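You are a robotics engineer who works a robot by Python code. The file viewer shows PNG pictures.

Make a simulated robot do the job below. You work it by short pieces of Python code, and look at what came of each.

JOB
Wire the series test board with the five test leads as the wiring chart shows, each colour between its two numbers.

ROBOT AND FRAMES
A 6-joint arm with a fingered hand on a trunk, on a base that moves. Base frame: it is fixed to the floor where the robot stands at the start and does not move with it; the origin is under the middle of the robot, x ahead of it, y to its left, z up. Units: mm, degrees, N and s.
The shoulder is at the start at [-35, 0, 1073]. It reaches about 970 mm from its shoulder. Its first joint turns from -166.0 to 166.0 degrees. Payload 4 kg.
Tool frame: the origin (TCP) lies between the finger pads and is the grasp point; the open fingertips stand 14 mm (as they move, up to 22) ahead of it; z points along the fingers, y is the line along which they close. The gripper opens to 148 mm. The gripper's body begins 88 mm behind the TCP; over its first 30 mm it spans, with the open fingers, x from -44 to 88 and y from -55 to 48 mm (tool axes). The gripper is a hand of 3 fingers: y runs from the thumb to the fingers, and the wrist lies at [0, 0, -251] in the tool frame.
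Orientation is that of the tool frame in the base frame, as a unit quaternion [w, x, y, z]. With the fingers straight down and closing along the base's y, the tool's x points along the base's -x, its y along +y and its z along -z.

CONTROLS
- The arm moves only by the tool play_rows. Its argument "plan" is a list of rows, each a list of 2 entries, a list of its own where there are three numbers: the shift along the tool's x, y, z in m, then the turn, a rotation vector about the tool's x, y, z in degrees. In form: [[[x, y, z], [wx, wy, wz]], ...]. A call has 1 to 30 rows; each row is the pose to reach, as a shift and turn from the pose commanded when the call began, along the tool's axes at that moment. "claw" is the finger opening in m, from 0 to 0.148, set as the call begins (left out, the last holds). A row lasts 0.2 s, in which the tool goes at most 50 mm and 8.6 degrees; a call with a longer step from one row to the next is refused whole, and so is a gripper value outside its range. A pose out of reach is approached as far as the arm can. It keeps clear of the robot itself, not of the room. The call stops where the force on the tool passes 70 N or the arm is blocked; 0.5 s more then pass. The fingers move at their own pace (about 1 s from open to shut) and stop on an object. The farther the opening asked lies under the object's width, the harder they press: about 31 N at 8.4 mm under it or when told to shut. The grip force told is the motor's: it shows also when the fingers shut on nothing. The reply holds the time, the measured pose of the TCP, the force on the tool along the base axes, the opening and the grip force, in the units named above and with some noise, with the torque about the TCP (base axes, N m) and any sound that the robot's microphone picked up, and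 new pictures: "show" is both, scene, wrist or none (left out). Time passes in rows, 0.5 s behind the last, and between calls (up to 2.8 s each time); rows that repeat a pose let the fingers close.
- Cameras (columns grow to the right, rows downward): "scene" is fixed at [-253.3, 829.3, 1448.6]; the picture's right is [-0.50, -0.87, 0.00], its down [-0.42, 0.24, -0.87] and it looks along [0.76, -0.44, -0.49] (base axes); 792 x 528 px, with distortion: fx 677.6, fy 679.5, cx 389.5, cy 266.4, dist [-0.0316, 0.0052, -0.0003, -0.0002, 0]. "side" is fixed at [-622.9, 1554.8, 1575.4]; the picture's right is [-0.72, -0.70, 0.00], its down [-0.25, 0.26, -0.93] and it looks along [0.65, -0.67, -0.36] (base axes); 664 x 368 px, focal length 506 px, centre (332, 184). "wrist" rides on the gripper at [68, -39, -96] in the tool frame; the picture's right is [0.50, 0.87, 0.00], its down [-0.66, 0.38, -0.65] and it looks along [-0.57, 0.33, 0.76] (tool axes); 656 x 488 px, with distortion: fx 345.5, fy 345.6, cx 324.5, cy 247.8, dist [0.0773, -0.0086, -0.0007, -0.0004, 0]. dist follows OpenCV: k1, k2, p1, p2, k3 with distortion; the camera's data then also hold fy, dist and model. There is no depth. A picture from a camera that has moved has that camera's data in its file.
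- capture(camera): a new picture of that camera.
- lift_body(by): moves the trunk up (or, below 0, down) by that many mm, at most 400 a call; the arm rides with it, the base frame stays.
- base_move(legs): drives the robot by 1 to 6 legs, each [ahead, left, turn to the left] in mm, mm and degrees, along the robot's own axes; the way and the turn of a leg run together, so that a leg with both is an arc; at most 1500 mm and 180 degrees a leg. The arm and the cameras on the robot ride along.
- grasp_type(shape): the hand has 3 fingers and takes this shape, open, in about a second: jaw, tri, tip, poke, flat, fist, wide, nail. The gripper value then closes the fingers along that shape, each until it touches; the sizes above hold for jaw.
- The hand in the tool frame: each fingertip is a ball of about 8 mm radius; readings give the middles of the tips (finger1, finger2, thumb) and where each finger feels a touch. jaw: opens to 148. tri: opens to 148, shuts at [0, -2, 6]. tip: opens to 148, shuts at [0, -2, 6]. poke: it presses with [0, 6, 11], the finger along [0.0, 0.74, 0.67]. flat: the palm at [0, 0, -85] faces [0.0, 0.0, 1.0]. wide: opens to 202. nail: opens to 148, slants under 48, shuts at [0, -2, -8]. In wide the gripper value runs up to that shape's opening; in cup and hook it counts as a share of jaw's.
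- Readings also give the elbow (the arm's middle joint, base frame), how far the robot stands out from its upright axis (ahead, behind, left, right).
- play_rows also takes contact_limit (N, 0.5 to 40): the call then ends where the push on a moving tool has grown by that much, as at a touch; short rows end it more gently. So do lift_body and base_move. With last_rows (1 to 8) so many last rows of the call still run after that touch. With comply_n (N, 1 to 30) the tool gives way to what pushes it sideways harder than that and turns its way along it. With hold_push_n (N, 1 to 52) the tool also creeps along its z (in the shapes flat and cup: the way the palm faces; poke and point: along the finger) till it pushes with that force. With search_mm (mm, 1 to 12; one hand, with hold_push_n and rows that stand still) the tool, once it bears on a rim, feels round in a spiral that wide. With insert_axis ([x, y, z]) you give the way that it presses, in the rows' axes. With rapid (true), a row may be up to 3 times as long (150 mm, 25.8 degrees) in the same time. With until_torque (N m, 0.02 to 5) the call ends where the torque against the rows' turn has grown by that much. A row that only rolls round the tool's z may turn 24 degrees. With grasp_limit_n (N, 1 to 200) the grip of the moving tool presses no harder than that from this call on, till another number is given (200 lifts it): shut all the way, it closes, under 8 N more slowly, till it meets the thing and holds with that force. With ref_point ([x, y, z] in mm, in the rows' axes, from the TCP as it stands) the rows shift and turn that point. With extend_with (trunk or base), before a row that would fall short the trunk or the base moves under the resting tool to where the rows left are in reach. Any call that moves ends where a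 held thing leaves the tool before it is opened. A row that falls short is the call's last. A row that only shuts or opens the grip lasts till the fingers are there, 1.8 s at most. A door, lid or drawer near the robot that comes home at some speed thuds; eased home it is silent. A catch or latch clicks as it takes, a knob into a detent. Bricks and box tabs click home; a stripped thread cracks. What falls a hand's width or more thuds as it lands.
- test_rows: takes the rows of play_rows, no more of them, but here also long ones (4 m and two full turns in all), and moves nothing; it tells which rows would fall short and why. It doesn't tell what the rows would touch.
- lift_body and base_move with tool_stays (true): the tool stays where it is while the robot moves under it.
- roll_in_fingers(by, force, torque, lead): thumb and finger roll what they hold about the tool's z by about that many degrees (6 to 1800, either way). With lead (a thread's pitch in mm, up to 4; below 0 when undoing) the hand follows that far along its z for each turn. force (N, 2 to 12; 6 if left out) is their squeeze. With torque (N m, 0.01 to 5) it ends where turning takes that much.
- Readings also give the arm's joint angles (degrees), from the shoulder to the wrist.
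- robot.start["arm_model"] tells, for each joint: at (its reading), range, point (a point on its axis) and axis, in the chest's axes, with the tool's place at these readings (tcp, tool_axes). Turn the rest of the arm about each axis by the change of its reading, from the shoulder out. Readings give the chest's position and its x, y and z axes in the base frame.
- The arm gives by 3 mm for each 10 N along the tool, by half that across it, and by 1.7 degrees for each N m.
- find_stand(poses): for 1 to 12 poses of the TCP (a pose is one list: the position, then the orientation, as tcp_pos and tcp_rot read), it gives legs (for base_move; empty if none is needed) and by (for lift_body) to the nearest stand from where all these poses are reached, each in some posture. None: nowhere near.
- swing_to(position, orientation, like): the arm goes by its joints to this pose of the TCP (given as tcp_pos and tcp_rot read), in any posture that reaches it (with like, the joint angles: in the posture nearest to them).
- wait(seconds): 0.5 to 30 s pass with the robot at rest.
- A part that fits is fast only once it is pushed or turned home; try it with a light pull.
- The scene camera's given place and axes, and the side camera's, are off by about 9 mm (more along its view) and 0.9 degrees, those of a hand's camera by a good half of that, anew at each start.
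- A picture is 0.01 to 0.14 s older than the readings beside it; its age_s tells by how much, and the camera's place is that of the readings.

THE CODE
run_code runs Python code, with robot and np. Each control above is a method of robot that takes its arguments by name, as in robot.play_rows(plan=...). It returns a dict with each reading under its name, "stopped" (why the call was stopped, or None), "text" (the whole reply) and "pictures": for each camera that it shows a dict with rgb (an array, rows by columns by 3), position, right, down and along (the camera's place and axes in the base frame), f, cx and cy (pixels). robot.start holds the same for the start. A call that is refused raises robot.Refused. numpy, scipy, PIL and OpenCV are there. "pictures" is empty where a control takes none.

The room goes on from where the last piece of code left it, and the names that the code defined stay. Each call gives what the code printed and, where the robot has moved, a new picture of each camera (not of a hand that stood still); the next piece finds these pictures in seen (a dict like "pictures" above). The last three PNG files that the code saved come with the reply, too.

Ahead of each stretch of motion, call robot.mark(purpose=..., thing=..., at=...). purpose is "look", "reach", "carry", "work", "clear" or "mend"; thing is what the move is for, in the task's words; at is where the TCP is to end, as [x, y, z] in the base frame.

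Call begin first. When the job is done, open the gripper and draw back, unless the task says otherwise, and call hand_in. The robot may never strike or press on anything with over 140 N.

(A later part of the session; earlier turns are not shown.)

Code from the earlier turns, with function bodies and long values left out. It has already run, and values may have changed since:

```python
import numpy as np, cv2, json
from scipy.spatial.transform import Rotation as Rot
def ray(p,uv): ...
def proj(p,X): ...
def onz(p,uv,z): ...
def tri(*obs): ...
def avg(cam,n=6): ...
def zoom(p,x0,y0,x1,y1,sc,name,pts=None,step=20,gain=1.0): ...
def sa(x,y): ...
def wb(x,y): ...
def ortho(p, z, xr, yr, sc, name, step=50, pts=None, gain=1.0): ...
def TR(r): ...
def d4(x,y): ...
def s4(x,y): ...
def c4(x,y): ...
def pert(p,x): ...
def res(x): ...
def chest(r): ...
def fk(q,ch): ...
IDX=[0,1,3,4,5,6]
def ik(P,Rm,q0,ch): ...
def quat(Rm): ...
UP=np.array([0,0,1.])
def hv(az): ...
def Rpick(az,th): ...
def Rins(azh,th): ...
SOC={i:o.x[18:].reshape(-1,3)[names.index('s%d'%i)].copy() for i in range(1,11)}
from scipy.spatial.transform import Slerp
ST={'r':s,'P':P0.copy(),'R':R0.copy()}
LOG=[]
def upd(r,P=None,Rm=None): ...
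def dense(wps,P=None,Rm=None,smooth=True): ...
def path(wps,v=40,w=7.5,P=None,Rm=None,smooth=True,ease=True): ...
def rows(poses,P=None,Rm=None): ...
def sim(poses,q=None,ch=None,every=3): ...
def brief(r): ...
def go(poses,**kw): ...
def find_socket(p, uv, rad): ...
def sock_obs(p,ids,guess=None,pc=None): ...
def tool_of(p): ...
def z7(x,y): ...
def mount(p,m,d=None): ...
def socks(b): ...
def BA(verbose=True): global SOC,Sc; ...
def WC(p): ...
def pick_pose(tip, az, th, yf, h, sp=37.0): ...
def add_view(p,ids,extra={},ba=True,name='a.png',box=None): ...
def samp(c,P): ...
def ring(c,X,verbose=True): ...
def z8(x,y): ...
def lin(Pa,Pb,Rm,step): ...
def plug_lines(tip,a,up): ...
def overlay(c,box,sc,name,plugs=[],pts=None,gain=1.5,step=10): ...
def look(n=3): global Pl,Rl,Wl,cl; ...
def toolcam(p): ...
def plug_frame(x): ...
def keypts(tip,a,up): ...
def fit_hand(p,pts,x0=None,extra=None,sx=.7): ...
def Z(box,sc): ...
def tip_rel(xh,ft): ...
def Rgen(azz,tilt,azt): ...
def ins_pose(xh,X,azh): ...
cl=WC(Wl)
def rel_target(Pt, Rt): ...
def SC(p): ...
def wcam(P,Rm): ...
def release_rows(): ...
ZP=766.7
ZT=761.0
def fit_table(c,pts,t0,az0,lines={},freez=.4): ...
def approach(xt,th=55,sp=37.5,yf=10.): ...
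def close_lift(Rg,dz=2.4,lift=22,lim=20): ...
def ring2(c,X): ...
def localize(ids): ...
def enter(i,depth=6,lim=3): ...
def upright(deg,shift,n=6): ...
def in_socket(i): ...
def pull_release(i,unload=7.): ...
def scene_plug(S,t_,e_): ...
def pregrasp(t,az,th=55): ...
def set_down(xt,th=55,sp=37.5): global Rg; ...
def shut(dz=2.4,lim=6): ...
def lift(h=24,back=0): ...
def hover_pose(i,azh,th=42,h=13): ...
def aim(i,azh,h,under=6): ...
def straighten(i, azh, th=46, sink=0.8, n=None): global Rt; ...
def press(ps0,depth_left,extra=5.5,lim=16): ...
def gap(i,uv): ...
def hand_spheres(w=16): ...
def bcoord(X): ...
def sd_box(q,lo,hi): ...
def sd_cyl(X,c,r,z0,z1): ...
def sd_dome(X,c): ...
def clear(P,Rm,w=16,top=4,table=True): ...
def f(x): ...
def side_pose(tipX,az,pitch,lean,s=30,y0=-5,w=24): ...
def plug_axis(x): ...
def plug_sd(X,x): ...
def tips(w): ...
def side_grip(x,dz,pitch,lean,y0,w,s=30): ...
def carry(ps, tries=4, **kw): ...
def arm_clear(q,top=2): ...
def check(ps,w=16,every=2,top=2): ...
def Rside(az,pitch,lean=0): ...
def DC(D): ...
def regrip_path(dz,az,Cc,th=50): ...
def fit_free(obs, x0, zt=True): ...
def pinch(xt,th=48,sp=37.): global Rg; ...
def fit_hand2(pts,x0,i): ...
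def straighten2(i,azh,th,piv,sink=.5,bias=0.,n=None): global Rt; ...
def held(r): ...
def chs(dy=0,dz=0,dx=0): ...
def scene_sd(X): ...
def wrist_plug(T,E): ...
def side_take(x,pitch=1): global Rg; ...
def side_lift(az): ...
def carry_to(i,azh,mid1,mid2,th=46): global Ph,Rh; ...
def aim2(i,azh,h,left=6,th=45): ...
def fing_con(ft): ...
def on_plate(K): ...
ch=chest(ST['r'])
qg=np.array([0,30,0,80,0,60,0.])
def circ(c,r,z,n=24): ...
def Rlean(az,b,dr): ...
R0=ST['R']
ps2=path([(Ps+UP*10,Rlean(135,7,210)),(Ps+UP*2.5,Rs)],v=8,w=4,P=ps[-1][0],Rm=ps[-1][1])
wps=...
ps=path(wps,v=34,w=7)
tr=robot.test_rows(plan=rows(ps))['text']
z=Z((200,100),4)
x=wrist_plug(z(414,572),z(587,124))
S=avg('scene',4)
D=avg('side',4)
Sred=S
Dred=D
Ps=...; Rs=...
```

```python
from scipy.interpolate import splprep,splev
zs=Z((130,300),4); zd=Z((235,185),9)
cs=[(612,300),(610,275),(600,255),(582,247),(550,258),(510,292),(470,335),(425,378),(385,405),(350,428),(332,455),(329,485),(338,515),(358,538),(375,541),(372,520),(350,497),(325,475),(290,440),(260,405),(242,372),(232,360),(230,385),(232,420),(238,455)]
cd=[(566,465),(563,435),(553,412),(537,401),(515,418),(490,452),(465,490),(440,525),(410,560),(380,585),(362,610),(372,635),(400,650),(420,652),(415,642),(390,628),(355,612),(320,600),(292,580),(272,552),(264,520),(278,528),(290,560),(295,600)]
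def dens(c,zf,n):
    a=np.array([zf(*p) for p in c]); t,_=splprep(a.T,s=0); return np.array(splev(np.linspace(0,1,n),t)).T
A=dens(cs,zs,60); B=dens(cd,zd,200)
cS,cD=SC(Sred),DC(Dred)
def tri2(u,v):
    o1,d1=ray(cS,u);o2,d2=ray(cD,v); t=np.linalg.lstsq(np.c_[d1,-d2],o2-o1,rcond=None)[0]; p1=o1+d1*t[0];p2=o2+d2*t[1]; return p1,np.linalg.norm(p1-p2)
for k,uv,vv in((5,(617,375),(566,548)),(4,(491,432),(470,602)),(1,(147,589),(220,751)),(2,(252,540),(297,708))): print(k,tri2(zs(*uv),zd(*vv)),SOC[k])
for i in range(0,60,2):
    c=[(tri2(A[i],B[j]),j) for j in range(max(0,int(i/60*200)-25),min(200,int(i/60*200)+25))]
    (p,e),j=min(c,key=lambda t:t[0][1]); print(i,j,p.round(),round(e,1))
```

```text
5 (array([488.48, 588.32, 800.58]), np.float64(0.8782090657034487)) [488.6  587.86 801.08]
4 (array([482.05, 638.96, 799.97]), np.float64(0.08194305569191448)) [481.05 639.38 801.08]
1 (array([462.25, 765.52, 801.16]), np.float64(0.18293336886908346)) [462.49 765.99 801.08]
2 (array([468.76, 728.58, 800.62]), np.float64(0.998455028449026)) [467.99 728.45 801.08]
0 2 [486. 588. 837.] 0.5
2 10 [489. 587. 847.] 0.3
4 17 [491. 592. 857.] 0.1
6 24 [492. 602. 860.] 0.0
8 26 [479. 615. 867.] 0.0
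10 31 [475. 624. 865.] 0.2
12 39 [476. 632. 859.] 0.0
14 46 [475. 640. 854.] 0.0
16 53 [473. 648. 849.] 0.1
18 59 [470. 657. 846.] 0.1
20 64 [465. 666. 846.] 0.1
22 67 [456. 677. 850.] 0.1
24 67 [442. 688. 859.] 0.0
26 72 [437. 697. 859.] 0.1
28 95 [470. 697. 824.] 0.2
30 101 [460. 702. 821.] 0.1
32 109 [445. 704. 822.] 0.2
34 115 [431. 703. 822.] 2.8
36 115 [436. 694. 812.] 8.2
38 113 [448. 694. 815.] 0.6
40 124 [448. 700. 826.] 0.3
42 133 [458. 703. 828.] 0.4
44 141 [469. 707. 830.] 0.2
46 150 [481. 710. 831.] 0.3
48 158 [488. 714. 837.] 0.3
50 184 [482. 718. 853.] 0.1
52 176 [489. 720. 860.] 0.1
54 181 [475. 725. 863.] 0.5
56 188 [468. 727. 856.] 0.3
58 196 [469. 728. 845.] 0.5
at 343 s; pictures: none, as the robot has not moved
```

```python
Ps,Rs=side_grip(x,-10,1,-5,-4.2,29)
Pg,Rg=rel_target(Ps,Rs)
Rmid=Slerp([0,1],Rot.from_matrix(np.array([ST['R'],Rg])))(.62).as_matrix()
ps=path([(Pg+UP*10,Rmid),(Pg+UP*2.5,Rg)],v=8,w=4)
check(ps,w=29,top=3,every=1)
robot.mark(purpose='reach',thing='red lead, first plug',at=Pg.tolist())
r=go(ps)
if not r['stopped']:
    r=go(lin(ST['P'],Pg-UP*4,Rg,0.8),contact_limit=3)
    ft=look(); zoom(Wl,200,100,460,360,4,'z.png')
```

```text
0 [585. 145. 798.] [  8.  23.  88.  12.  44. 120.] dq1 [(8.2, 'motor', 'f2'), (12.3, 'fan', 'wrist'), (16.5, 'bolt1', 'th')] [(13, 'fan', 'fore')] 
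1 [585. 145. 792.] [  8.  25.  86.  10.  47. 121.] dq3 [(8.2, 'motor', 'f2'), (14.0, 'bolt1', 'th'), (14.8, 'fan', 'wrist')] [(13, 'fan', 'fore')] 
2 [584. 146. 786.] [  7.  27.  83.   8.  51. 123.] dq4 [(9.2, 'motor', 'f2'), (10.0, 'bolt1', 'th'), (19.4, 'fan', 'wrist')] [(11, 'fan', 'fore')] 
3 [584. 146. 781.] [  7.  28.  80.   7.  54. 124.] dq3 [(6.5, 'bolt1', 'th'), (10.8, 'motor', 'f2'), (23.0, 'fan', 'wrist')] [(10, 'fan', 'fore')] 
4 [584. 146. 778.] [  7.  29.  79.   6.  55. 125.] dq2 [(5.4, 'bolt1', 'th'), (11.6, 'motor', 'f2'), (24.9, 'fan', 'wrist')] [(11, 'fan', 'fore')] 
stopped None | time 344.3 | tcp_pos [585.7, 145.8, 779.3] | tcp_rot [-0.039, 0.925, -0.376, 0.024] | ft_force [0.3, -0.1, 0.2] | wrist_torque [-0.01, -0.01, -0.04] | width 29.0 | grip_force 0.1 | fingertips [[20.0, 10.5, 6.5], [-20.2, 11.2, 6.5], [0.2, -22.7, 5.4]] | joint angles [6.7, 29.5, 0.0, 77.9, 6.1, 55.8, 124.5] | joints allow a turn about the tool's z of [40.0, -290.0] | trunk travel left (down, up) [-76.0, 241.0] | robot x, y, heading [0.9, 197.0, -0.4] | chest position [-56.0, 197.6, 928.7]
stopped stopped in row 9: the force on the tool changed by as much as was asked; the commanded pose now lies on the row's line, as far along as the tool got | time 346.5 | tcp_pos [586.2, 145.6, 776.9] | tcp_rot [-0.039, 0.925, -0.376, 0.024] | ft_force [0.3, 0.2, 1.3] | wrist_torque [0.01, -0.02, 0.02] | width 29.2 | grip_force 0.1 | fingertips [[20.0, 10.5, 6.5], [-20.2, 11.2, 6.5], [0.2, -22.7, 5.4]] | touch [None, [-15.7, 15.3, 14.8], None] | joint angles [6.7, 29.8, 0.0, 78.1, 6.1, 55.4, 124.4] | joints allow a turn about the tool's z of [40.0, -290.0] | trunk travel left (down, up) [-76.0, 241.0] | robot x, y, heading [0.9, 197.0, -0.4] | chest position [-56.2, 197.6, 928.7] | stopped in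 row 9 the force on the tool changed by as much as was asked; the commanded pose now lies on the row's line, as far along as the tool got
tool [585.12 146.31 776.93] cmd [586.2 145.6 776.9] tips [[592.6, 125.2, 769.8], [563.4, 152.8, 769.2], [601.4, 162.7, 773.6]]
at 347 s; pictures: scene, wrist, side, z.png
```

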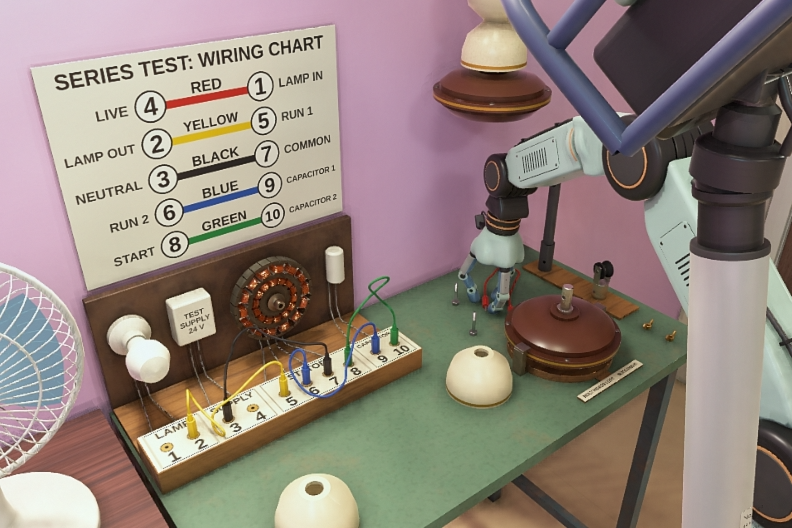

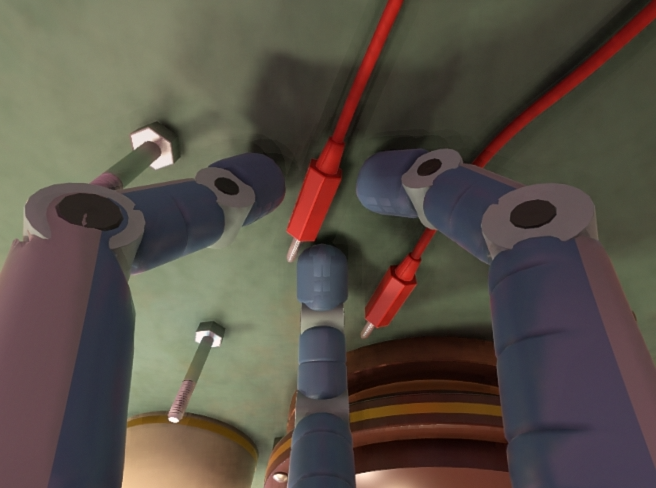

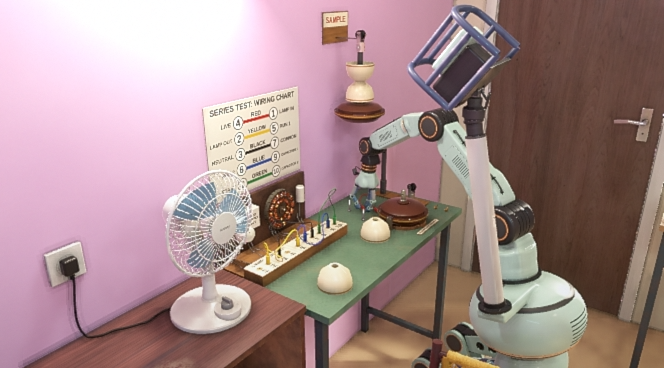

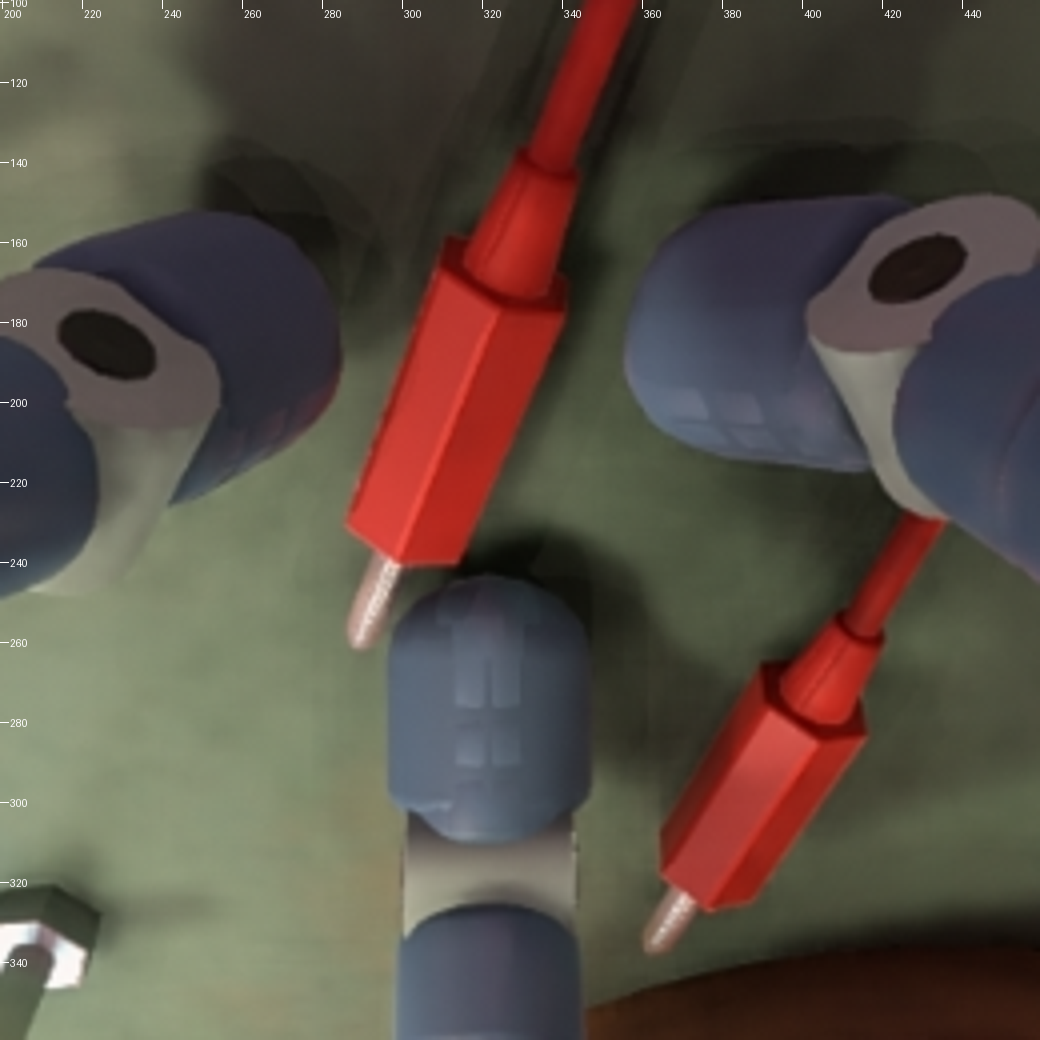

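```python
ST['R']=Rg; Pb=ST['P'].copy(); Pc=Pb-UP*1.6
robot.mark(purpose='carry',thing='red lead',at=(Pb+[-2,-1,24]).tolist())
r=go([(Pb-UP*.6,Rg),(Pb-UP*1.2,Rg)]+[(Pc,Rg)]*4,claw=0.0,grasp_limit_n=8)
f=np.array(r['fingertips'])
if r['width']>4:
    P=ST['P'].copy()
    ps=[(P+UP*d_+hv(250)*b,Rot.from_rotvec(np.radians(an)*hv(185+90)).as_matrix()@Rg) for d_,b,an in((2,0,0),(5,0,.5),(10,.3,2.5),(17,.8,6),(25,1.5,11))]
    check(ps,w=10,top=3,every=1)
    r=go(ps)
ft=look(); zoom(Wl,200,100,460,360,4,'z.png')
```

```text
stopped None | time 348.9 | tcp_pos [586.9, 146.9, 776.0] | tcp_rot [-0.039, 0.925, -0.376, 0.024] | ft_force [0.1, -0.4, 3.1] | mean force [0.32, -0.48, 2.5] | wrist_torque [-0.06, 0.02, -0.02] | width 12.0 | grip_force 8.5 | fingertips [[5.2, 5.9, 4.2], [-8.3, 8.1, 4.3], [0.3, -13.4, 6.8]] | touch [[4.9, 2.1, 10.3], [-7.2, 2.9, 8.3], [0.4, -9.0, 8.1]] | joint angles [6.6, 29.9, 0.0, 78.1, 6.1, 55.3, 124.4] | joints allow a turn about the tool's z of [40.0, -290.0] | trunk travel left (down, up) [-76.0, 241.0] | robot x, y, heading [0.9, 197.0, -0.4] | chest position [-56.3, 197.6, 928.7]
0 [586. 146. 777.] [  7.  30.  78.   6.  55. 125.] dq1 [(7.8, 'bolt1', 'th'), (16.8, 'motor', 'f2'), (25.7, 'fan', 'wrist')] [(11, 'fan', 'fore')] 
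1 [586. 146. 780.] [  7.  29.  79.   6.  55. 125.] dq1 [(9.6, 'bolt1', 'th'), (16.5, 'motor', 'f2'), (22.9, 'fan', 'wrist')] [(9, 'fan', 'fore')] 
2 [586. 145. 785.] [  7.  28.  81.   7.  52. 124.] dq3 [(12.8, 'bolt1', 'th'), (15.0, 'motor', 'f2'), (18.8, 'fan', 'wrist')] [(8, 'fan', 'fore')] 
3 [586. 145. 792.] [  7.  25.  85.   9.  48. 122.] dq5 [(13.1, 'motor', 'f2'), (14.2, 'fan', 'wrist'), (17.9, 'bolt1', 'th')] [(11, 'fan', 'fore')] 
4 [586. 144. 800.] [  8.  22.  90.  12.  41. 119.] dq7 [(11.0, 'motor', 'f2'), (12.7, 'fan', 'wrist'), (23.7, 'bolt1', 'th')] [(16, 'fan', 'fore')] 
stopped None | time 350.4 | tcp_pos [585.9, 143.0, 799.1] | tcp_rot [-0.082, 0.918, -0.373, 0.11] | ft_force [0.1, -0.2, 0.6] | wrist_torque [0.0, 0.01, -0.03] | width 11.4 | grip_force 4.7 | fingertips [[5.4, 7.1, 4.5], [-7.8, 7.5, 4.1], [0.3, -13.4, 6.8]] | touch [[5.7, 1.5, 9.0], [-6.1, 3.1, 7.9], [-0.6, -8.2, 8.0]] | joint angles [8.0, 22.0, 0.0, 89.9, 11.8, 41.1, 118.7] | joints allow a turn about the tool's z of [50.0, -290.0] | trunk travel left (down, up) [-76.0, 241.0] | robot x, y, heading [0.9, 197.0, -0.4] | chest position [-56.1, 197.6, 928.7]
tool [584.48 143.59 800.36] cmd [585.69 144.19 800.3 ] tips [[584.7, 135.1, 795.1], [575.1, 144.1, 793.6], [595.4, 153.3, 797.0]]
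at 350 s; pictures: scene, wrist, side, z.png
```

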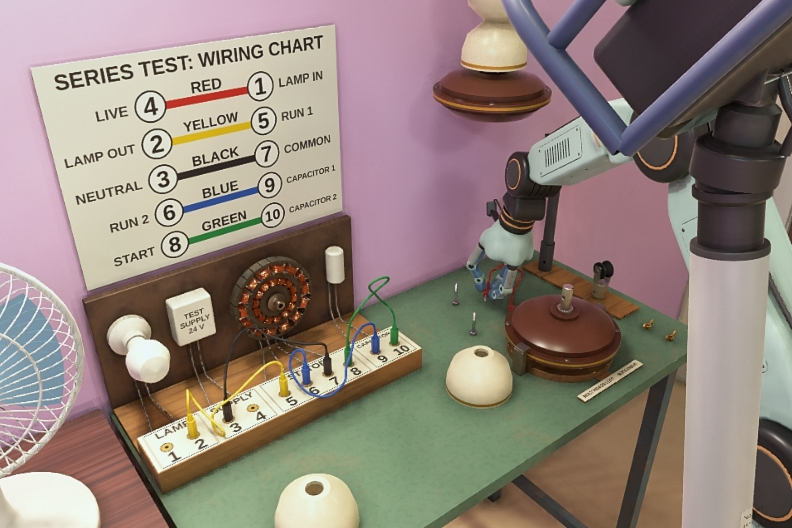

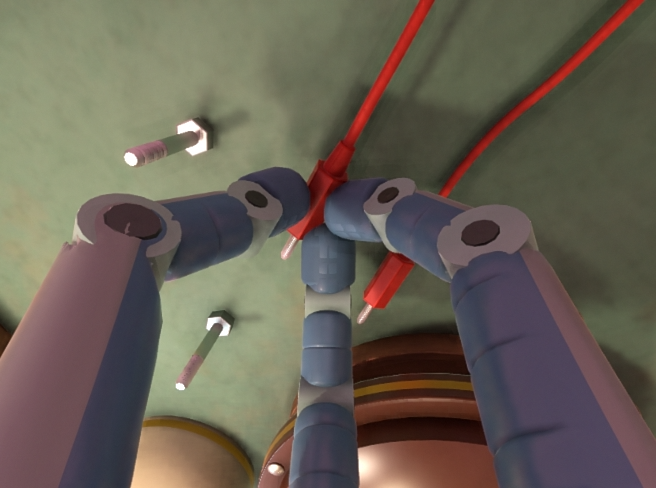

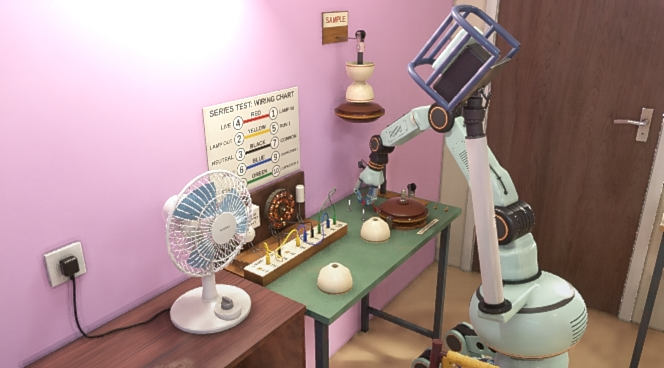

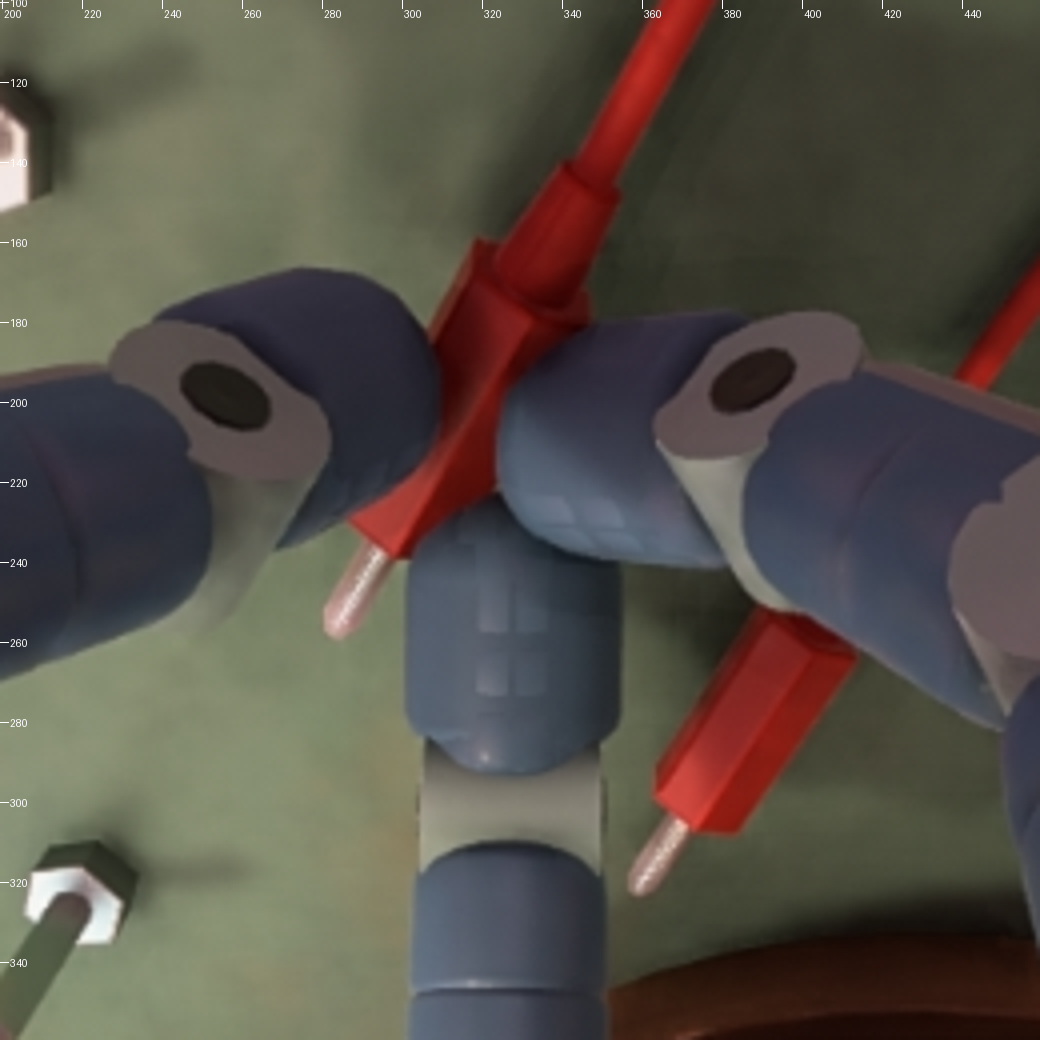

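```python
def chest_at(up):
    f=up/150.; c=np.array([-56.1,197.6,928.7])+f*np.array([-7,0.3,147.6]); sp=.226+f*(.169-.226); cp=np.sqrt(1-sp*sp)
    return c,np.array([[cp,0,-sp],[0,1,0],[sp,0,cp]]).T
for up_ in (0,60,100,150):
    chx=chest_at(up_); print('up',up_)
    for nm,(P_,R_),q_ in (('p1',pick_pose(np.r_[316,426,ZP],260,50,9.3,8,sp=37),[-50,20,0,100,-50,100,0]),('p2 260',pick_pose(np.r_[365,495,ZP],260,48,9.3,8,sp=37),[-50,20,0,100,-50,100,0]),('p2 245',pick_pose(np.r_[358,498,ZP],245,48,9.3,8,sp=37),[-50,20,0,100,-50,100,0]),('i4',hover_pose(4,200,th=46,h=-16),[-60,30,0,80,-60,50,90]),('i1',hover_pose(1,180,th=46,h=-16),[-60,30,0,80,-60,50,90]),('lay',(np.array([321,456,776.]),Rside(260,2)),[-40,0,0,100,0,60,0])):
        q,e=ik(P_,R_,q_,chx); print('  ',nm,P_.round(),q[IDX].round(),round(e,1))
print([(l['time'],l['tcp_pos'],l['joint angles']) for l in LOG if l['joint angles'][5]>100][-4:])
```

```text
up 0
   p1 [322. 461. 780.] [-51.  41.  82. -29.  97. -16.] 0.0
   p2 260 [371. 530. 780.] [-51.  53.  56. -30. 108. -23.] 0.0
   p2 245 [373. 530. 780.] [-47.  57.  46. -22. 115. -15.] 0.0
   i4 [469. 635. 820.] [-51.  24. 103. -86.  28. 101.] 0.0
   i1 [449. 766. 820.] [-64.  46.  65. -63.  58.  95.] 0.0
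   lay [321. 456. 776.] [-39.  10. 117. -10.  41.  55.] 0.0
up 60
   p1 [322. 461. 780.] [-50.  47.  81. -29.  92. -15.] 0.0
   p2 260 [371. 530. 780.] [-50.  59.  55. -29. 103. -22.] 0.0
   p2 245 [373. 530. 780.] [-46.  63.  44. -21. 111. -15.] 0.0
   i4 [469. 635. 820.] [ -49.   31.  104. -100.   27.  116.] 0.0
   i1 [449. 766. 820.] [-63.  51.  66. -66.  53. 101.] 0.0
   lay [321. 456. 776.] [-37.  18. 119. -11.  32.  55.] 0.0
up 100
   p1 [322. 461. 780.] [-49.  52.  80. -29.  89. -14.] 0.0
   p2 260 [371. 530. 780.] [-49.  64.  53. -29. 101. -21.] 0.0
   p2 245 [373. 530. 780.] [-46.  68.  42. -21. 109. -15.] 0.0
   i4 [469. 635. 820.] [ -48.   36.  103. -109.   27.  126.] 0.0
   i1 [449. 766. 820.] [-62.  55.  66. -68.  51. 104.] 0.0
   lay [321. 456. 776.] [-36.  24. 119. -11.  27.  55.] 0.0
up 150
   p1 [322. 461. 780.] [-48.  59.  77. -29.  86. -14.] 0.0
   p2 260 [371. 530. 780.] [-49.  70.  49. -29.  99. -21.] 0.0
   p2 245 [373. 530. 780.] [-45.  76.  36. -21. 108. -15.] 0.0
   i4 [469. 635. 820.] [ -48.   43.  102. -119.   27.  137.] 0.0
   i1 [449. 766. 820.] [-61.  61.  64. -70.  49. 108.] 0.0
   lay [321. 456. 776.] [-35.  32. 118. -12.  21.  56.] 0.0
[(318.1, [345.8, 502.0, 779.3], [-49.5, 48.6, 0.0, 64.8, -25.2, 106.0, -15.6]), (320.1, [345.5, 501.9, 776.0], [-49.5, 48.7, 0.0, 64.9, -25.3, 105.8, -15.5]), (321.2, [346.0, 502.9, 781.6], [-49.6, 48.2, 0.0, 65.1, -25.2, 106.1, -15.6]), (322.6, [347.6, 509.3, 810.2], [-49.9, 40.9, 0.0, 69.7, -23.2, 100.1, -7.5])]
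at 350 s; pictures: none, as the robot has not moved
```

```python
wps=[(np.array([570,132,840.]),Rlean(137,28,190)),(np.array([535,105,905.]),Rlean(142,36,188)),(np.array([495,80,985.]),Rlean(150,34,185)),(np.array([485,75,1060.]),Rlean(158,33,183))]
ps=path(wps,v=24,w=6)
o=check(ps,w=10,top=2,every=1)
print(robot.test_rows(plan=rows(ps))['text'])
for dz in (50,100,150,190): print(dz,clear(ps[-1][0]+UP*dz,ps[-1][1],w=10,top=2))
ps2=path([(np.array([462,75,1245.]),Rlean(175,30,184)),(np.array([400,190,1255.]),Rside(215,18)),(np.array([340,325,1205.]),Rside(248,8)),(np.array([372,380,1142.]),Rside(260,4))],v=24,w=6,P=ps[-1][0]+UP*100,Rm=ps[-1][1])
o2=sim(ps2,q=o[-1][0],ch=chest_at(100),every=3)
```

```text
0 [583. 142. 807.] [  8.  20.  92.  13.  39. 117.] dq2 [(9.9, 'motor', 'f2'), (12.0, 'fan', 'wrist')] [(19, 'fan', 'fore')] 
1 [578. 138. 820.] [  9.  17.  97.  17.  34. 112.] dq5 [(12.3, 'motor', 'f2'), (17.0, 'fan', 'wrist')] [(24, 'fan', 'fore')] 
2 [570. 132. 838.] [ 11.  13. 102.  25.  29. 104.] dq9 [(13.7, 'motor', 'f2'), (29.2, 'fan', 'wrist')] [(36, 'fan', 'fore')] 
3 [561. 125. 857.] [ 12.   9. 106.  30.  27.  97.] dq7 [(20.2, 'motor', 'f2'), (36.5, 'fan', 'wrist')] [(44, 'fan', 'fore')] 
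4 [551. 117. 876.] [ 14.   6. 108.  34.  27.  90.] dq6 [(31.0, 'motor', 'f2'), (47.0, 'fan', 'wrist')] [(54, 'fan', 'fore')] 
5 [541. 110. 894.] [ 16.   3. 110.  39.  27.  83.] dq7 [(43.4, 'motor', 'f2'), (61.1, 'fan', 'wrist')] [(68, 'fan', 'fore')] 
6 [531. 103. 913.] [ 18.   0. 111.  40.  28.  80.] dq3 [(49.0, 'motor', 'f2'), (63.5, 'fan', 'cam')] [(79, 'fan', 'fore')] 
7 [521.  96. 932.] [ 19.  -2. 111.  37.  31.  81.] dq3 [(47.8, 'fan', 'cam'), (58.0, 'motor', 'f2')] [(88, 'fan', 'fore')] 
8 [512.  90. 952.] [ 20.  -4. 110.  34.  34.  81.] dq3 [(36.1, 'fan', 'cam'), (72.5, 'motor', 'f2')] [(97, 'fan', 'fore')] 
9 [502.  84. 971.] [ 22.  -6. 109.  32.  37.  81.] dq3 [(26.7, 'fan', 'cam'), (89.4, 'motor', 'f2')] [(106, 'fan', 'fore')] 
10 [495.  80. 991.] [ 23.  -8. 107.  30.  41.  80.] dq3 [(15.8, 'fan', 'cam'), (107.4, 'motor', 'f2')] [(115, 'fan', 'fore')] 
11 [ 491.   78. 1013.] [ 23.  -9. 105.  28.  44.  80.] dq3 [(11.6, 'fan', 'cam'), (127.0, 'motor', 'f2')] [(123, 'fan', 'fore')] 
12 [ 488.   77. 1036.] [ 24. -10. 102.  26.  48.  80.] dq4 [(12.4, 'fan', 'cam'), (146.6, 'motor', 'f2')] [(132, 'fan', 'fore')] 
13 [ 486.   76. 1052.] [ 24. -10. 100.  25.  50.  80.] dq3 [(13.6, 'fan', 'cam'), (161.2, 'motor', 'f2')] [(141, 'fan', 'fore')] 
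14 [ 485.   75. 1060.] [ 24. -10.  98.  24.  52.  79.] dq1 [(15.8, 'fan', 'cam'), (167.7, 'rod', 'f1')] [(146, 'fan', 'fore')] 
every row is in reach
fingertips at the last pose, as now bent (base frame): [[490.0, 67.0, 1057.0], [479.0, 72.0, 1051.0], [493.0, 89.0, 1058.0]]
50 [(25.0, 'fan', 'th'), (197.8, 'rod', 'f1')]
100 [(24.5, 'fan', 'th'), (210.0, 'wall', 'cam')]
150 [(42.0, 'fan', 'th'), (210.0, 'wall', 'cam')]
190 [(64.2, 'fan', 'cam'), (210.0, 'wall', 'cam')]
0 [ 483.   75. 1168.] [23. -8. 96. 22. 53. 80.] dq2 el [  28.  203. 1393.] wr [ 348.   68. 1379.] 
3 [ 466.   75. 1229.] [25. -8. 86. 20. 66. 71.] dq5 el [  24.  205. 1394.] wr [ 339.   66. 1445.] 
6 [ 441.  114. 1248.] [ 22. -10.  83.  19.  75.  59.] dq4 el [  16.  207. 1395.] wr [ 333.   88. 1473.] 
9 [ 415.  163. 1253.] [ 15. -11.  81.  17.  83.  50.] dq3 el [   9.  206. 1396.] wr [ 334.  122. 1487.] 
12 [ 387.  218. 1245.] [  5. -12.  83.  12.  87.  44.] dq4 el [  -0.  201. 1396.] wr [ 335.  174. 1486.] 
15 [ 361.  278. 1222.] [ -8. -13.  87.   7.  87.  42.] dq5 el [  -6.  191. 1397.] wr [ 331.  238. 1468.] 
18 [ 346.  336. 1192.] [-21. -10.  89.   2.  87.  40.] dq4 el [  12.  187. 1395.] wr [ 336.  307. 1441.] 
21 [ 369.  375. 1148.] [-26.  -4.  89.  -1.  83.  37.] dq2 el [  53.  204. 1388.] wr [ 365.  356. 1398.] 
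22 [ 372.  380. 1142.] [-27.  -3.  88.  -2.  82.  37.] dq1 el [  58.  207. 1387.] wr [ 369.  363. 1392.]
at 350 s; pictures: scene, wrist, side
```

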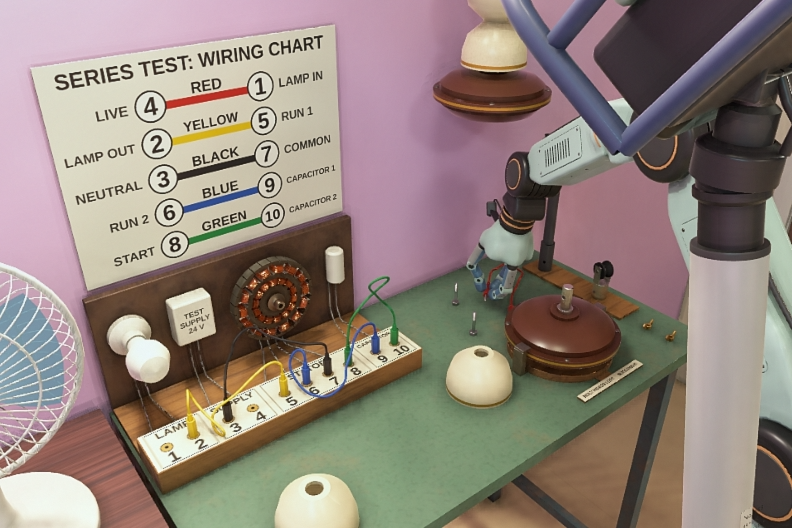

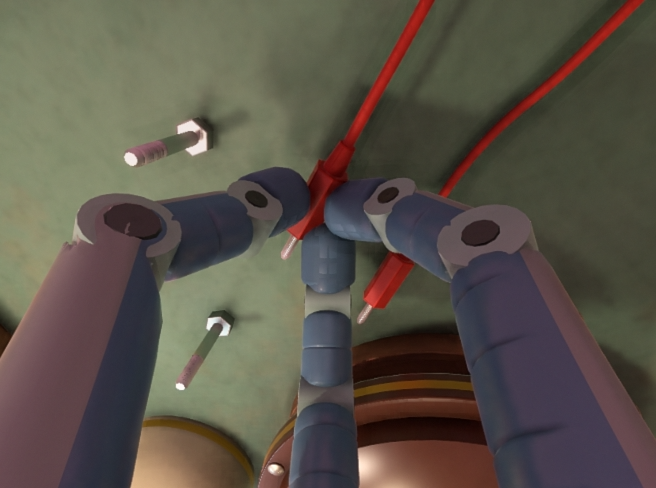

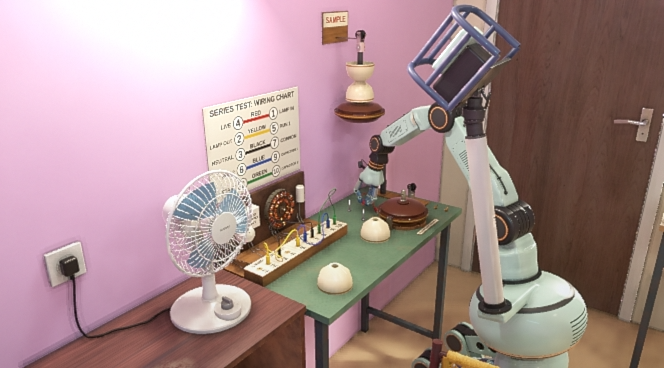

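```python
wps=[(np.array([571,131,840.]),Rlean(137,28,190)),(np.array([535,102,905.]),Rlean(141,35,188)),(np.array([494,70,985.]),Rlean(146,33,185)),(np.array([482,62,1060.]),Rlean(154,32,183))]
ps=path(wps,v=24,w=6)
o=check(ps,w=10,top=2,every=2)
tr=robot.test_rows(plan=rows(ps))['text']; print(tr)
if tr.startswith('every row'):
    robot.mark(purpose='carry',thing='red lead',at=(ps[-1][0]+UP*100).tolist())
    r=go(ps)
    if not r['stopped'] and r['width']>6:
        r=robot.lift_body(by=100); upd(r); brief(r)
```

```text
0 [583. 142. 807.] [  8.  20.  92.  13.  39. 117.] dq2 [(10.0, 'motor', 'f2'), (11.9, 'fan', 'wrist')] [(19, 'fan', 'fore')] 
2 [571. 131. 839.] [ 11.  13. 102.  25.  29. 103.] dq9 [(14.3, 'motor', 'f2'), (29.0, 'fan', 'wrist')] [(36, 'fan', 'fore')] 
4 [551. 115. 876.] [ 14.   6. 107.  33.  27.  91.] dq6 [(32.1, 'motor', 'f2'), (45.1, 'fan', 'wrist')] [(52, 'fan', 'fore')] 
6 [531.  99. 913.] [ 18.   1. 110.  38.  30.  83.] dq3 [(50.7, 'motor', 'f2'), (64.0, 'fan', 'cam')] [(77, 'fan', 'fore')] 
8 [511.  83. 951.] [ 21.  -3. 109.  33.  36.  84.] dq3 [(40.5, 'fan', 'cam'), (75.1, 'motor', 'f2')] [(96, 'fan', 'fore')] 
10 [494.  70. 991.] [ 24.  -7. 106.  30.  42.  84.] dq3 [(23.7, 'fan', 'cam'), (110.2, 'motor', 'f2')] [(116, 'fan', 'fore')] 
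12 [ 486.   65. 1035.] [ 25.  -9. 101.  26.  50.  83.] dq4 [(22.2, 'fan', 'cam'), (149.0, 'motor', 'f2')] [(136, 'fan', 'fore')] 
14 [ 482.   62. 1060.] [26. -9. 97. 25. 54. 82.] dq1 [(25.7, 'fan', 'cam'), (163.7, 'rod', 'f1')] [(150, 'fan', 'fore')] 
every row is in reach
fingertips at the last pose, as now bent (base frame): [[487.0, 54.0, 1057.0], [476.0, 60.0, 1051.0], [491.0, 75.0, 1058.0]]
stopped None | time 353.8 | tcp_pos [482.3, 63.3, 1060.2] | tcp_rot [-0.075, 0.937, -0.216, 0.265] | ft_force [0.5, 0.4, 0.7] | wrist_torque [-0.01, 0.02, -0.02] | width 11.5 | grip_force 4.8 | fingertips [[5.4, 7.1, 4.5], [-7.8, 7.5, 4.1], [0.6, -12.8, 4.8]] | touch [[4.7, 2.4, 9.7], [-7.1, 3.6, 7.9], [-0.4, -8.0, 8.1]] | joint angles [26.2, -9.4, 0.0, 97.2, 24.7, 53.5, 81.7] | joints allow a turn about the tool's z of [90.0, -250.0] | trunk travel left (down, up) [-76.0, 241.0] | robot x, y, heading [0.8, 197.0, -0.4] | chest position [-56.3, 197.7, 928.7]
stopped None | time 355.8 | tcp_pos [481.7, 63.3, 1160.2] | tcp_rot [-0.075, 0.937, -0.216, 0.265] | ft_force [0.0, -0.2, -0.7] | wrist_torque [0.01, -0.02, 0.02] | width 11.5 | grip_force 5.0 | fingertips [[5.4, 7.1, 4.5], [-7.8, 7.5, 4.1], [0.6, -12.8, 4.8]] | touch [[5.3, 2.1, 9.7], [-7.5, 3.2, 8.0], [-0.3, -8.4, 8.0]] | joint angles [24.1, -5.7, 0.0, 95.7, 22.4, 52.6, 83.9] | trunk travel left (down, up) [-176.0, 141.0] | robot x, y, heading [0.9, 197.0, -0.4] | chest position [-67.8, 196.8, 1030.0]
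at 356 s; pictures: scene, wrist, side
```

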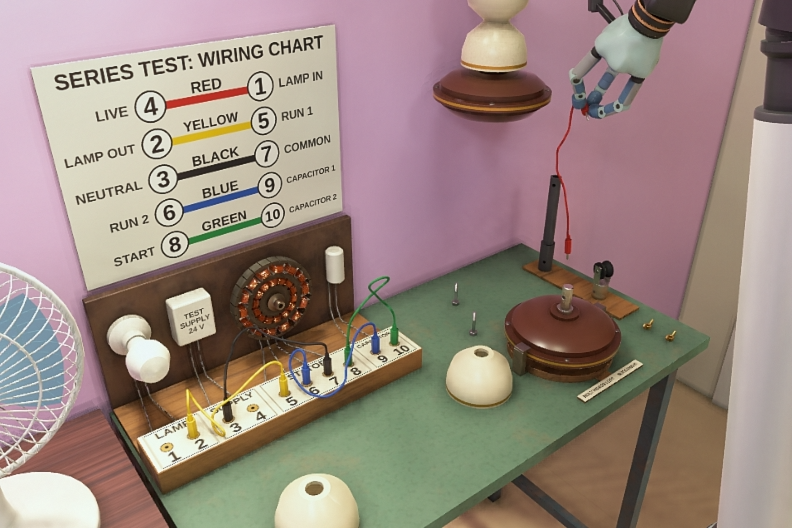

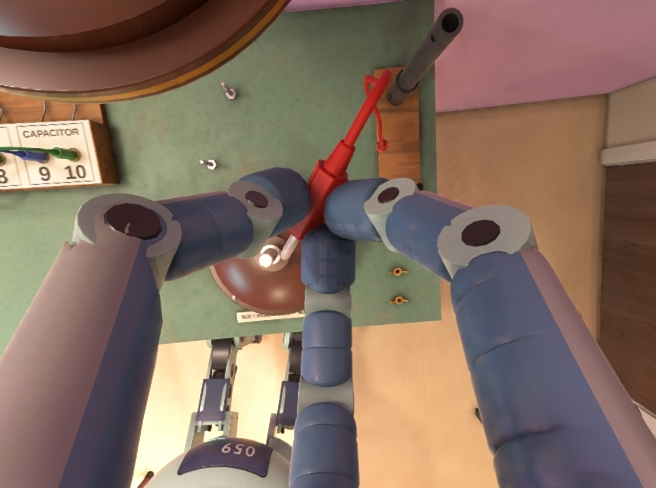

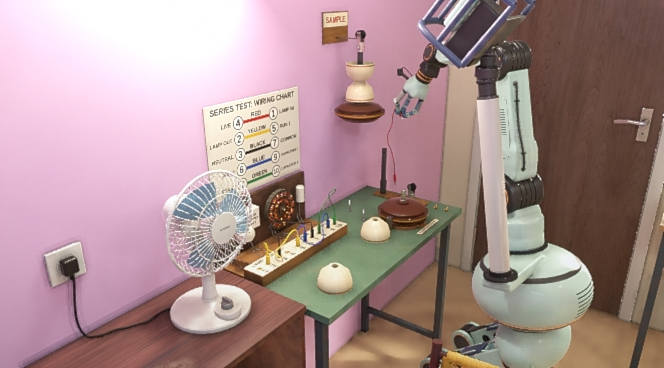

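```python
ps=path([(np.array([462,72,1238.]),Rlean(172,28,184)),(np.array([408,190,1252.]),Rside(215,17)),(np.array([350,322,1205.]),Rside(248,8)),(np.array([372,380,1142.]),Rside(260,4))],v=22,w=6)
o=check(ps,w=10,top=1,every=3)
tr=robot.test_rows(plan=rows(ps))['text']; print(len(ps),tr)
if tr.startswith('every row'):
    robot.mark(purpose='carry',thing='red lead',at=ps[-1][0].tolist())
    r=go(ps)
    S=avg('scene',2); D=avg('side',2); zoom(S,300,100,520,460,3,'s.png'); zoom(D,290,90,410,270,6,'d.png')
```

```text
0 [ 480.   64. 1167.] [24. -6. 95. 22. 54. 83.] dq2 [(33.8, 'fan', 'th')] [(171, 'fan', 'fore')] 
3 [ 466.   70. 1224.] [24. -6. 85. 19. 67. 75.] dq5 [(65.5, 'fan', 'th')] [(190, 'fan', 'fore')] 
6 [ 444.  110. 1243.] [21. -7. 81. 18. 75. 63.] dq4 [(76.9, 'fan', 'cam')] [(199, 'fan', 'fore')] 
9 [ 423.  157. 1248.] [15. -8. 80. 16. 82. 53.] dq3 [(91.5, 'fan', 'f1')] [(194, 'fan', 'fore')] 
12 [ 399.  210. 1245.] [ 6. -9. 80. 12. 87. 45.] dq4 [(119.7, 'fan', 'f1')] [(192, 'fan', 'fore')] 
15 [ 375.  265. 1225.] [ -6. -10.  84.   7.  87.  42.] dq4 [(153.0, 'fan', 'f1')] [(202, 'fan', 'fore')] 
18 [ 354.  321. 1203.] [-18.  -9.  86.   3.  87.  39.] dq4 [(181.3, 'fan', 'f2')] [(216, 'fan', 'fore')] 
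21 [ 366.  365. 1159.] [-25.  -4.  88.  -1.  83.  37.] dq2 [(175.7, 'fan', 'f2')] [(213, 'fan', 'fore')] 
23 [ 372.  380. 1142.] [-27.  -1.  87.  -2.  82.  36.] dq1 [(177.3, 'fan', 'f2')] [(216, 'fan', 'fore')] 
24 every row is in reach
fingertips at the last pose, as now bent (base frame): [[379.0, 383.0, 1138.0], [377.0, 370.0, 1137.0], [358.0, 381.0, 1136.0]]
stopped None | time 364.1 | tcp_pos [371.3, 378.2, 1141.0] | tcp_rot [-0.022, 0.765, 0.643, 0.027] | ft_force [-0.4, -0.1, -0.1] | wrist_torque [0.0, 0.01, -0.01] | width 11.4 | grip_force 5.4 | fingertips [[5.4, 7.1, 4.5], [-7.8, 7.5, 4.1], [0.6, -12.8, 4.8]] | touch [[4.8, 1.9, 10.0], [-6.5, 3.0, 8.2], [0.1, -8.3, 8.6]] | joint angles [-26.3, -1.8, 0.0, 88.0, -1.5, 81.7, 35.7] | joints allow a turn about the tool's z of [130.0, -200.0] | trunk travel left (down, up) [-176.0, 141.0] | robot x, y, heading [0.9, 197.0, -0.4] | chest position [-67.7, 196.7, 1030.1]
at 365 s; pictures: scene, wrist, side, s.png, d.png
```

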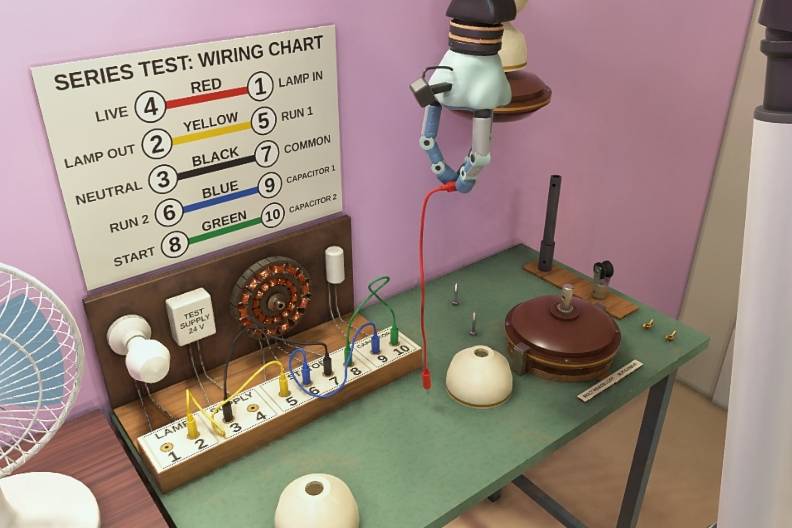

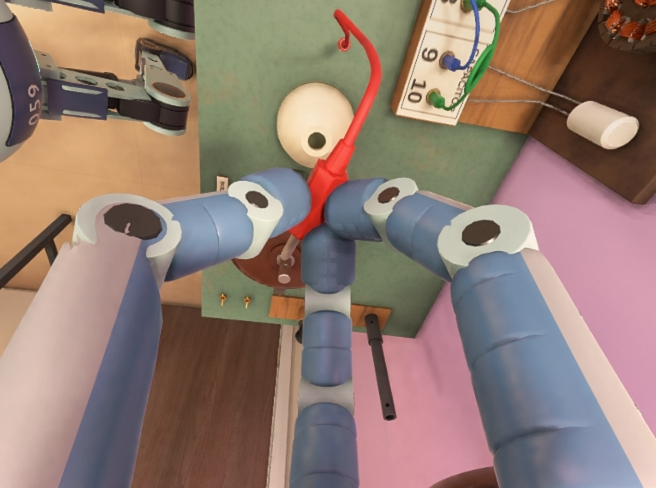

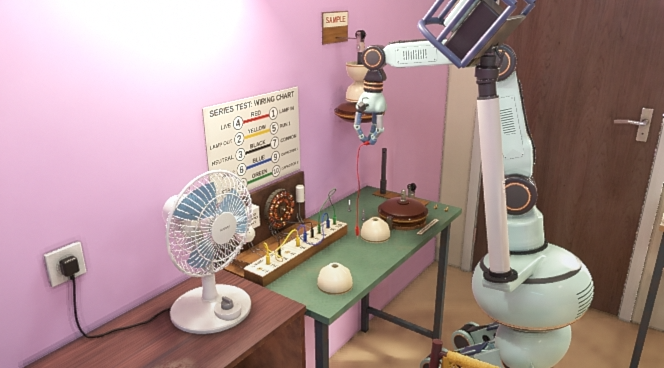

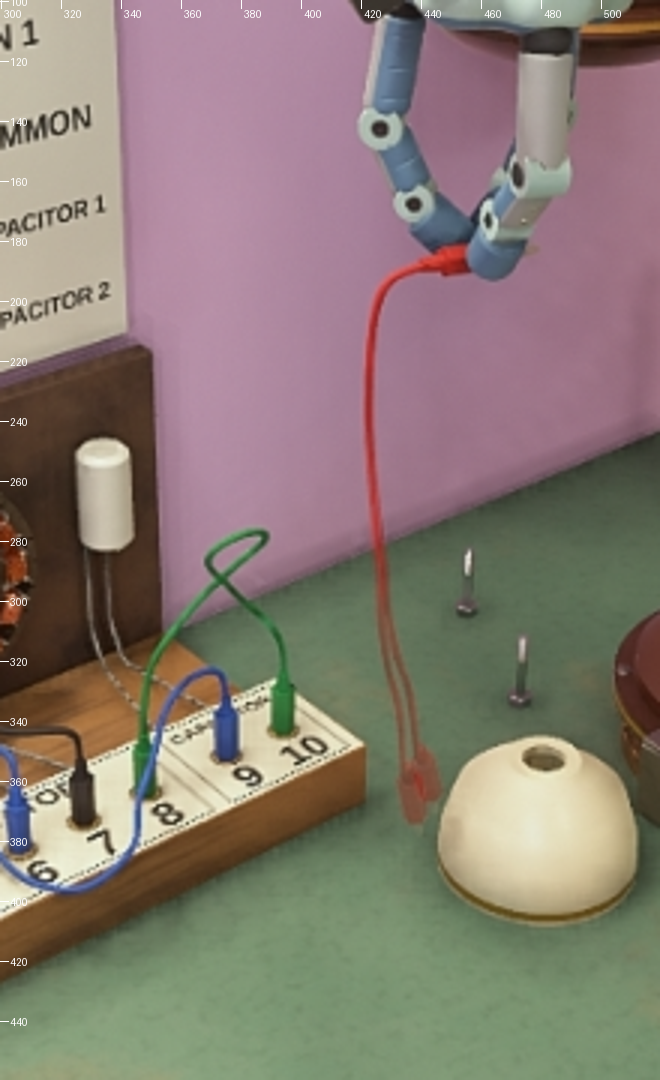

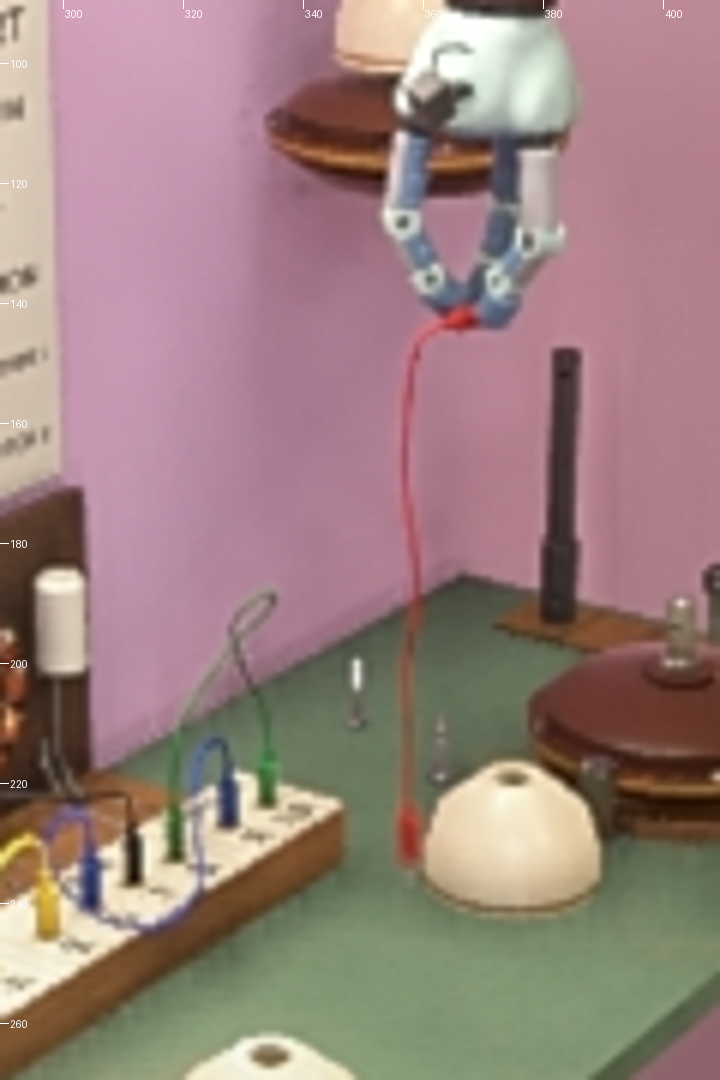

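```python
S=avg('scene',1); D=avg('side',1); Wl=avg('wrist',1)
def redtip(p,box):
    a=p['rgb'].astype(int); x0,y0,x1,y1=box; m=(a[y0:y1,x0:x1,0]>a[y0:y1,x0:x1,1]+60)&(a[y0:y1,x0:x1,0]>a[y0:y1,x0:x1,2]+60); ys,xs=np.nonzero(m); k=ys>=ys.max()-2; return np.array([xs[k].mean()+x0,ys.max()+y0])
u=redtip(S,(400,340,444,420)); v=redtip(D,(340,215,360,250)); print(u,v)
cS,cD=SC(S),DC(D); print(tri2(u,v))
ps=path([(np.array([372,400,1088.]),Rside(260,3)),(np.array([370,468,1000.]),Rside(260,2)),(np.array([346,510,895.]),Rside(260,2)),(np.array([325,468,810.]),Rside(260,1)),(np.array([321,456,784.]),Rside(260,1))],v=22,w=6)
o=check(ps,w=10,top=2,every=3); print(robot.test_rows(plan=rows(ps))['text'])
```

```text
[415.8 400. ] [354.88 239.  ]
(array([378.67, 428.93, 802.29]), np.float64(0.6914068277607028))
0 [ 372.  383. 1135.] [-27.  -1.  88.  -2.  81.  37.] dq1 [(178.6, 'fan', 'f2'), (219.8, 'gloop', 'f1')] [(217, 'fan', 'fore')] 
3 [ 372.  405. 1082.] [-30.   1.  94.  -3.  73.  40.] dq3 [(176.2, 'gloop', 'f1'), (194.4, 'fan', 'f2')] [(232, 'fan', 'fore')] 
6 [ 371.  444. 1031.] [-34.   6.  96.  -5.  67.  45.] dq2 [(146.7, 'gloop', 'f1'), (210.5, 'plug8', 'f1')] [(239, 'fan', 'fore')] 
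9 [365. 477. 977.] [-37.  11.  99.  -6.  60.  50.] dq3 [(133.7, 'gloop', 'f2'), (169.7, 'plug7', 'f1')] [(249, 'wall', 'fore')] 
12 [352. 500. 920.] [-40.  16. 103.  -7.  51.  54.] dq3 [(132.1, 'gloop', 'f2'), (135.0, 'dome2', 'th')] [(230, 'gloop', 'fore')] 
15 [338. 493. 861.] [-40.  20. 109.  -9.  42.  55.] dq3 [(99.9, 'dome2', 'th'), (118.7, 'plate', 'f1')] [(193, 'gloop', 'fore')] 
18 [324. 466. 805.] [-37.  23. 115. -11.  33.  56.] dq3 [(85.8, 'dome2', 'cam'), (87.0, 'dome1', 'f2')] [(164, 'gloop', 'fore')] 
20 [321. 456. 784.] [-36.  24. 117. -12.  29.  56.] dq1 [(73.1, 'dome1', 'f2'), (76.2, 'dome2', 'cam')] [(155, 'gloop', 'fore')] 
every row is in reach
fingertips at the last pose, as now bent (base frame): [[328.0, 459.0, 780.0], [326.0, 446.0, 779.0], [307.0, 457.0, 779.0]]
at 368 s; pictures: scene, wrist, side
```

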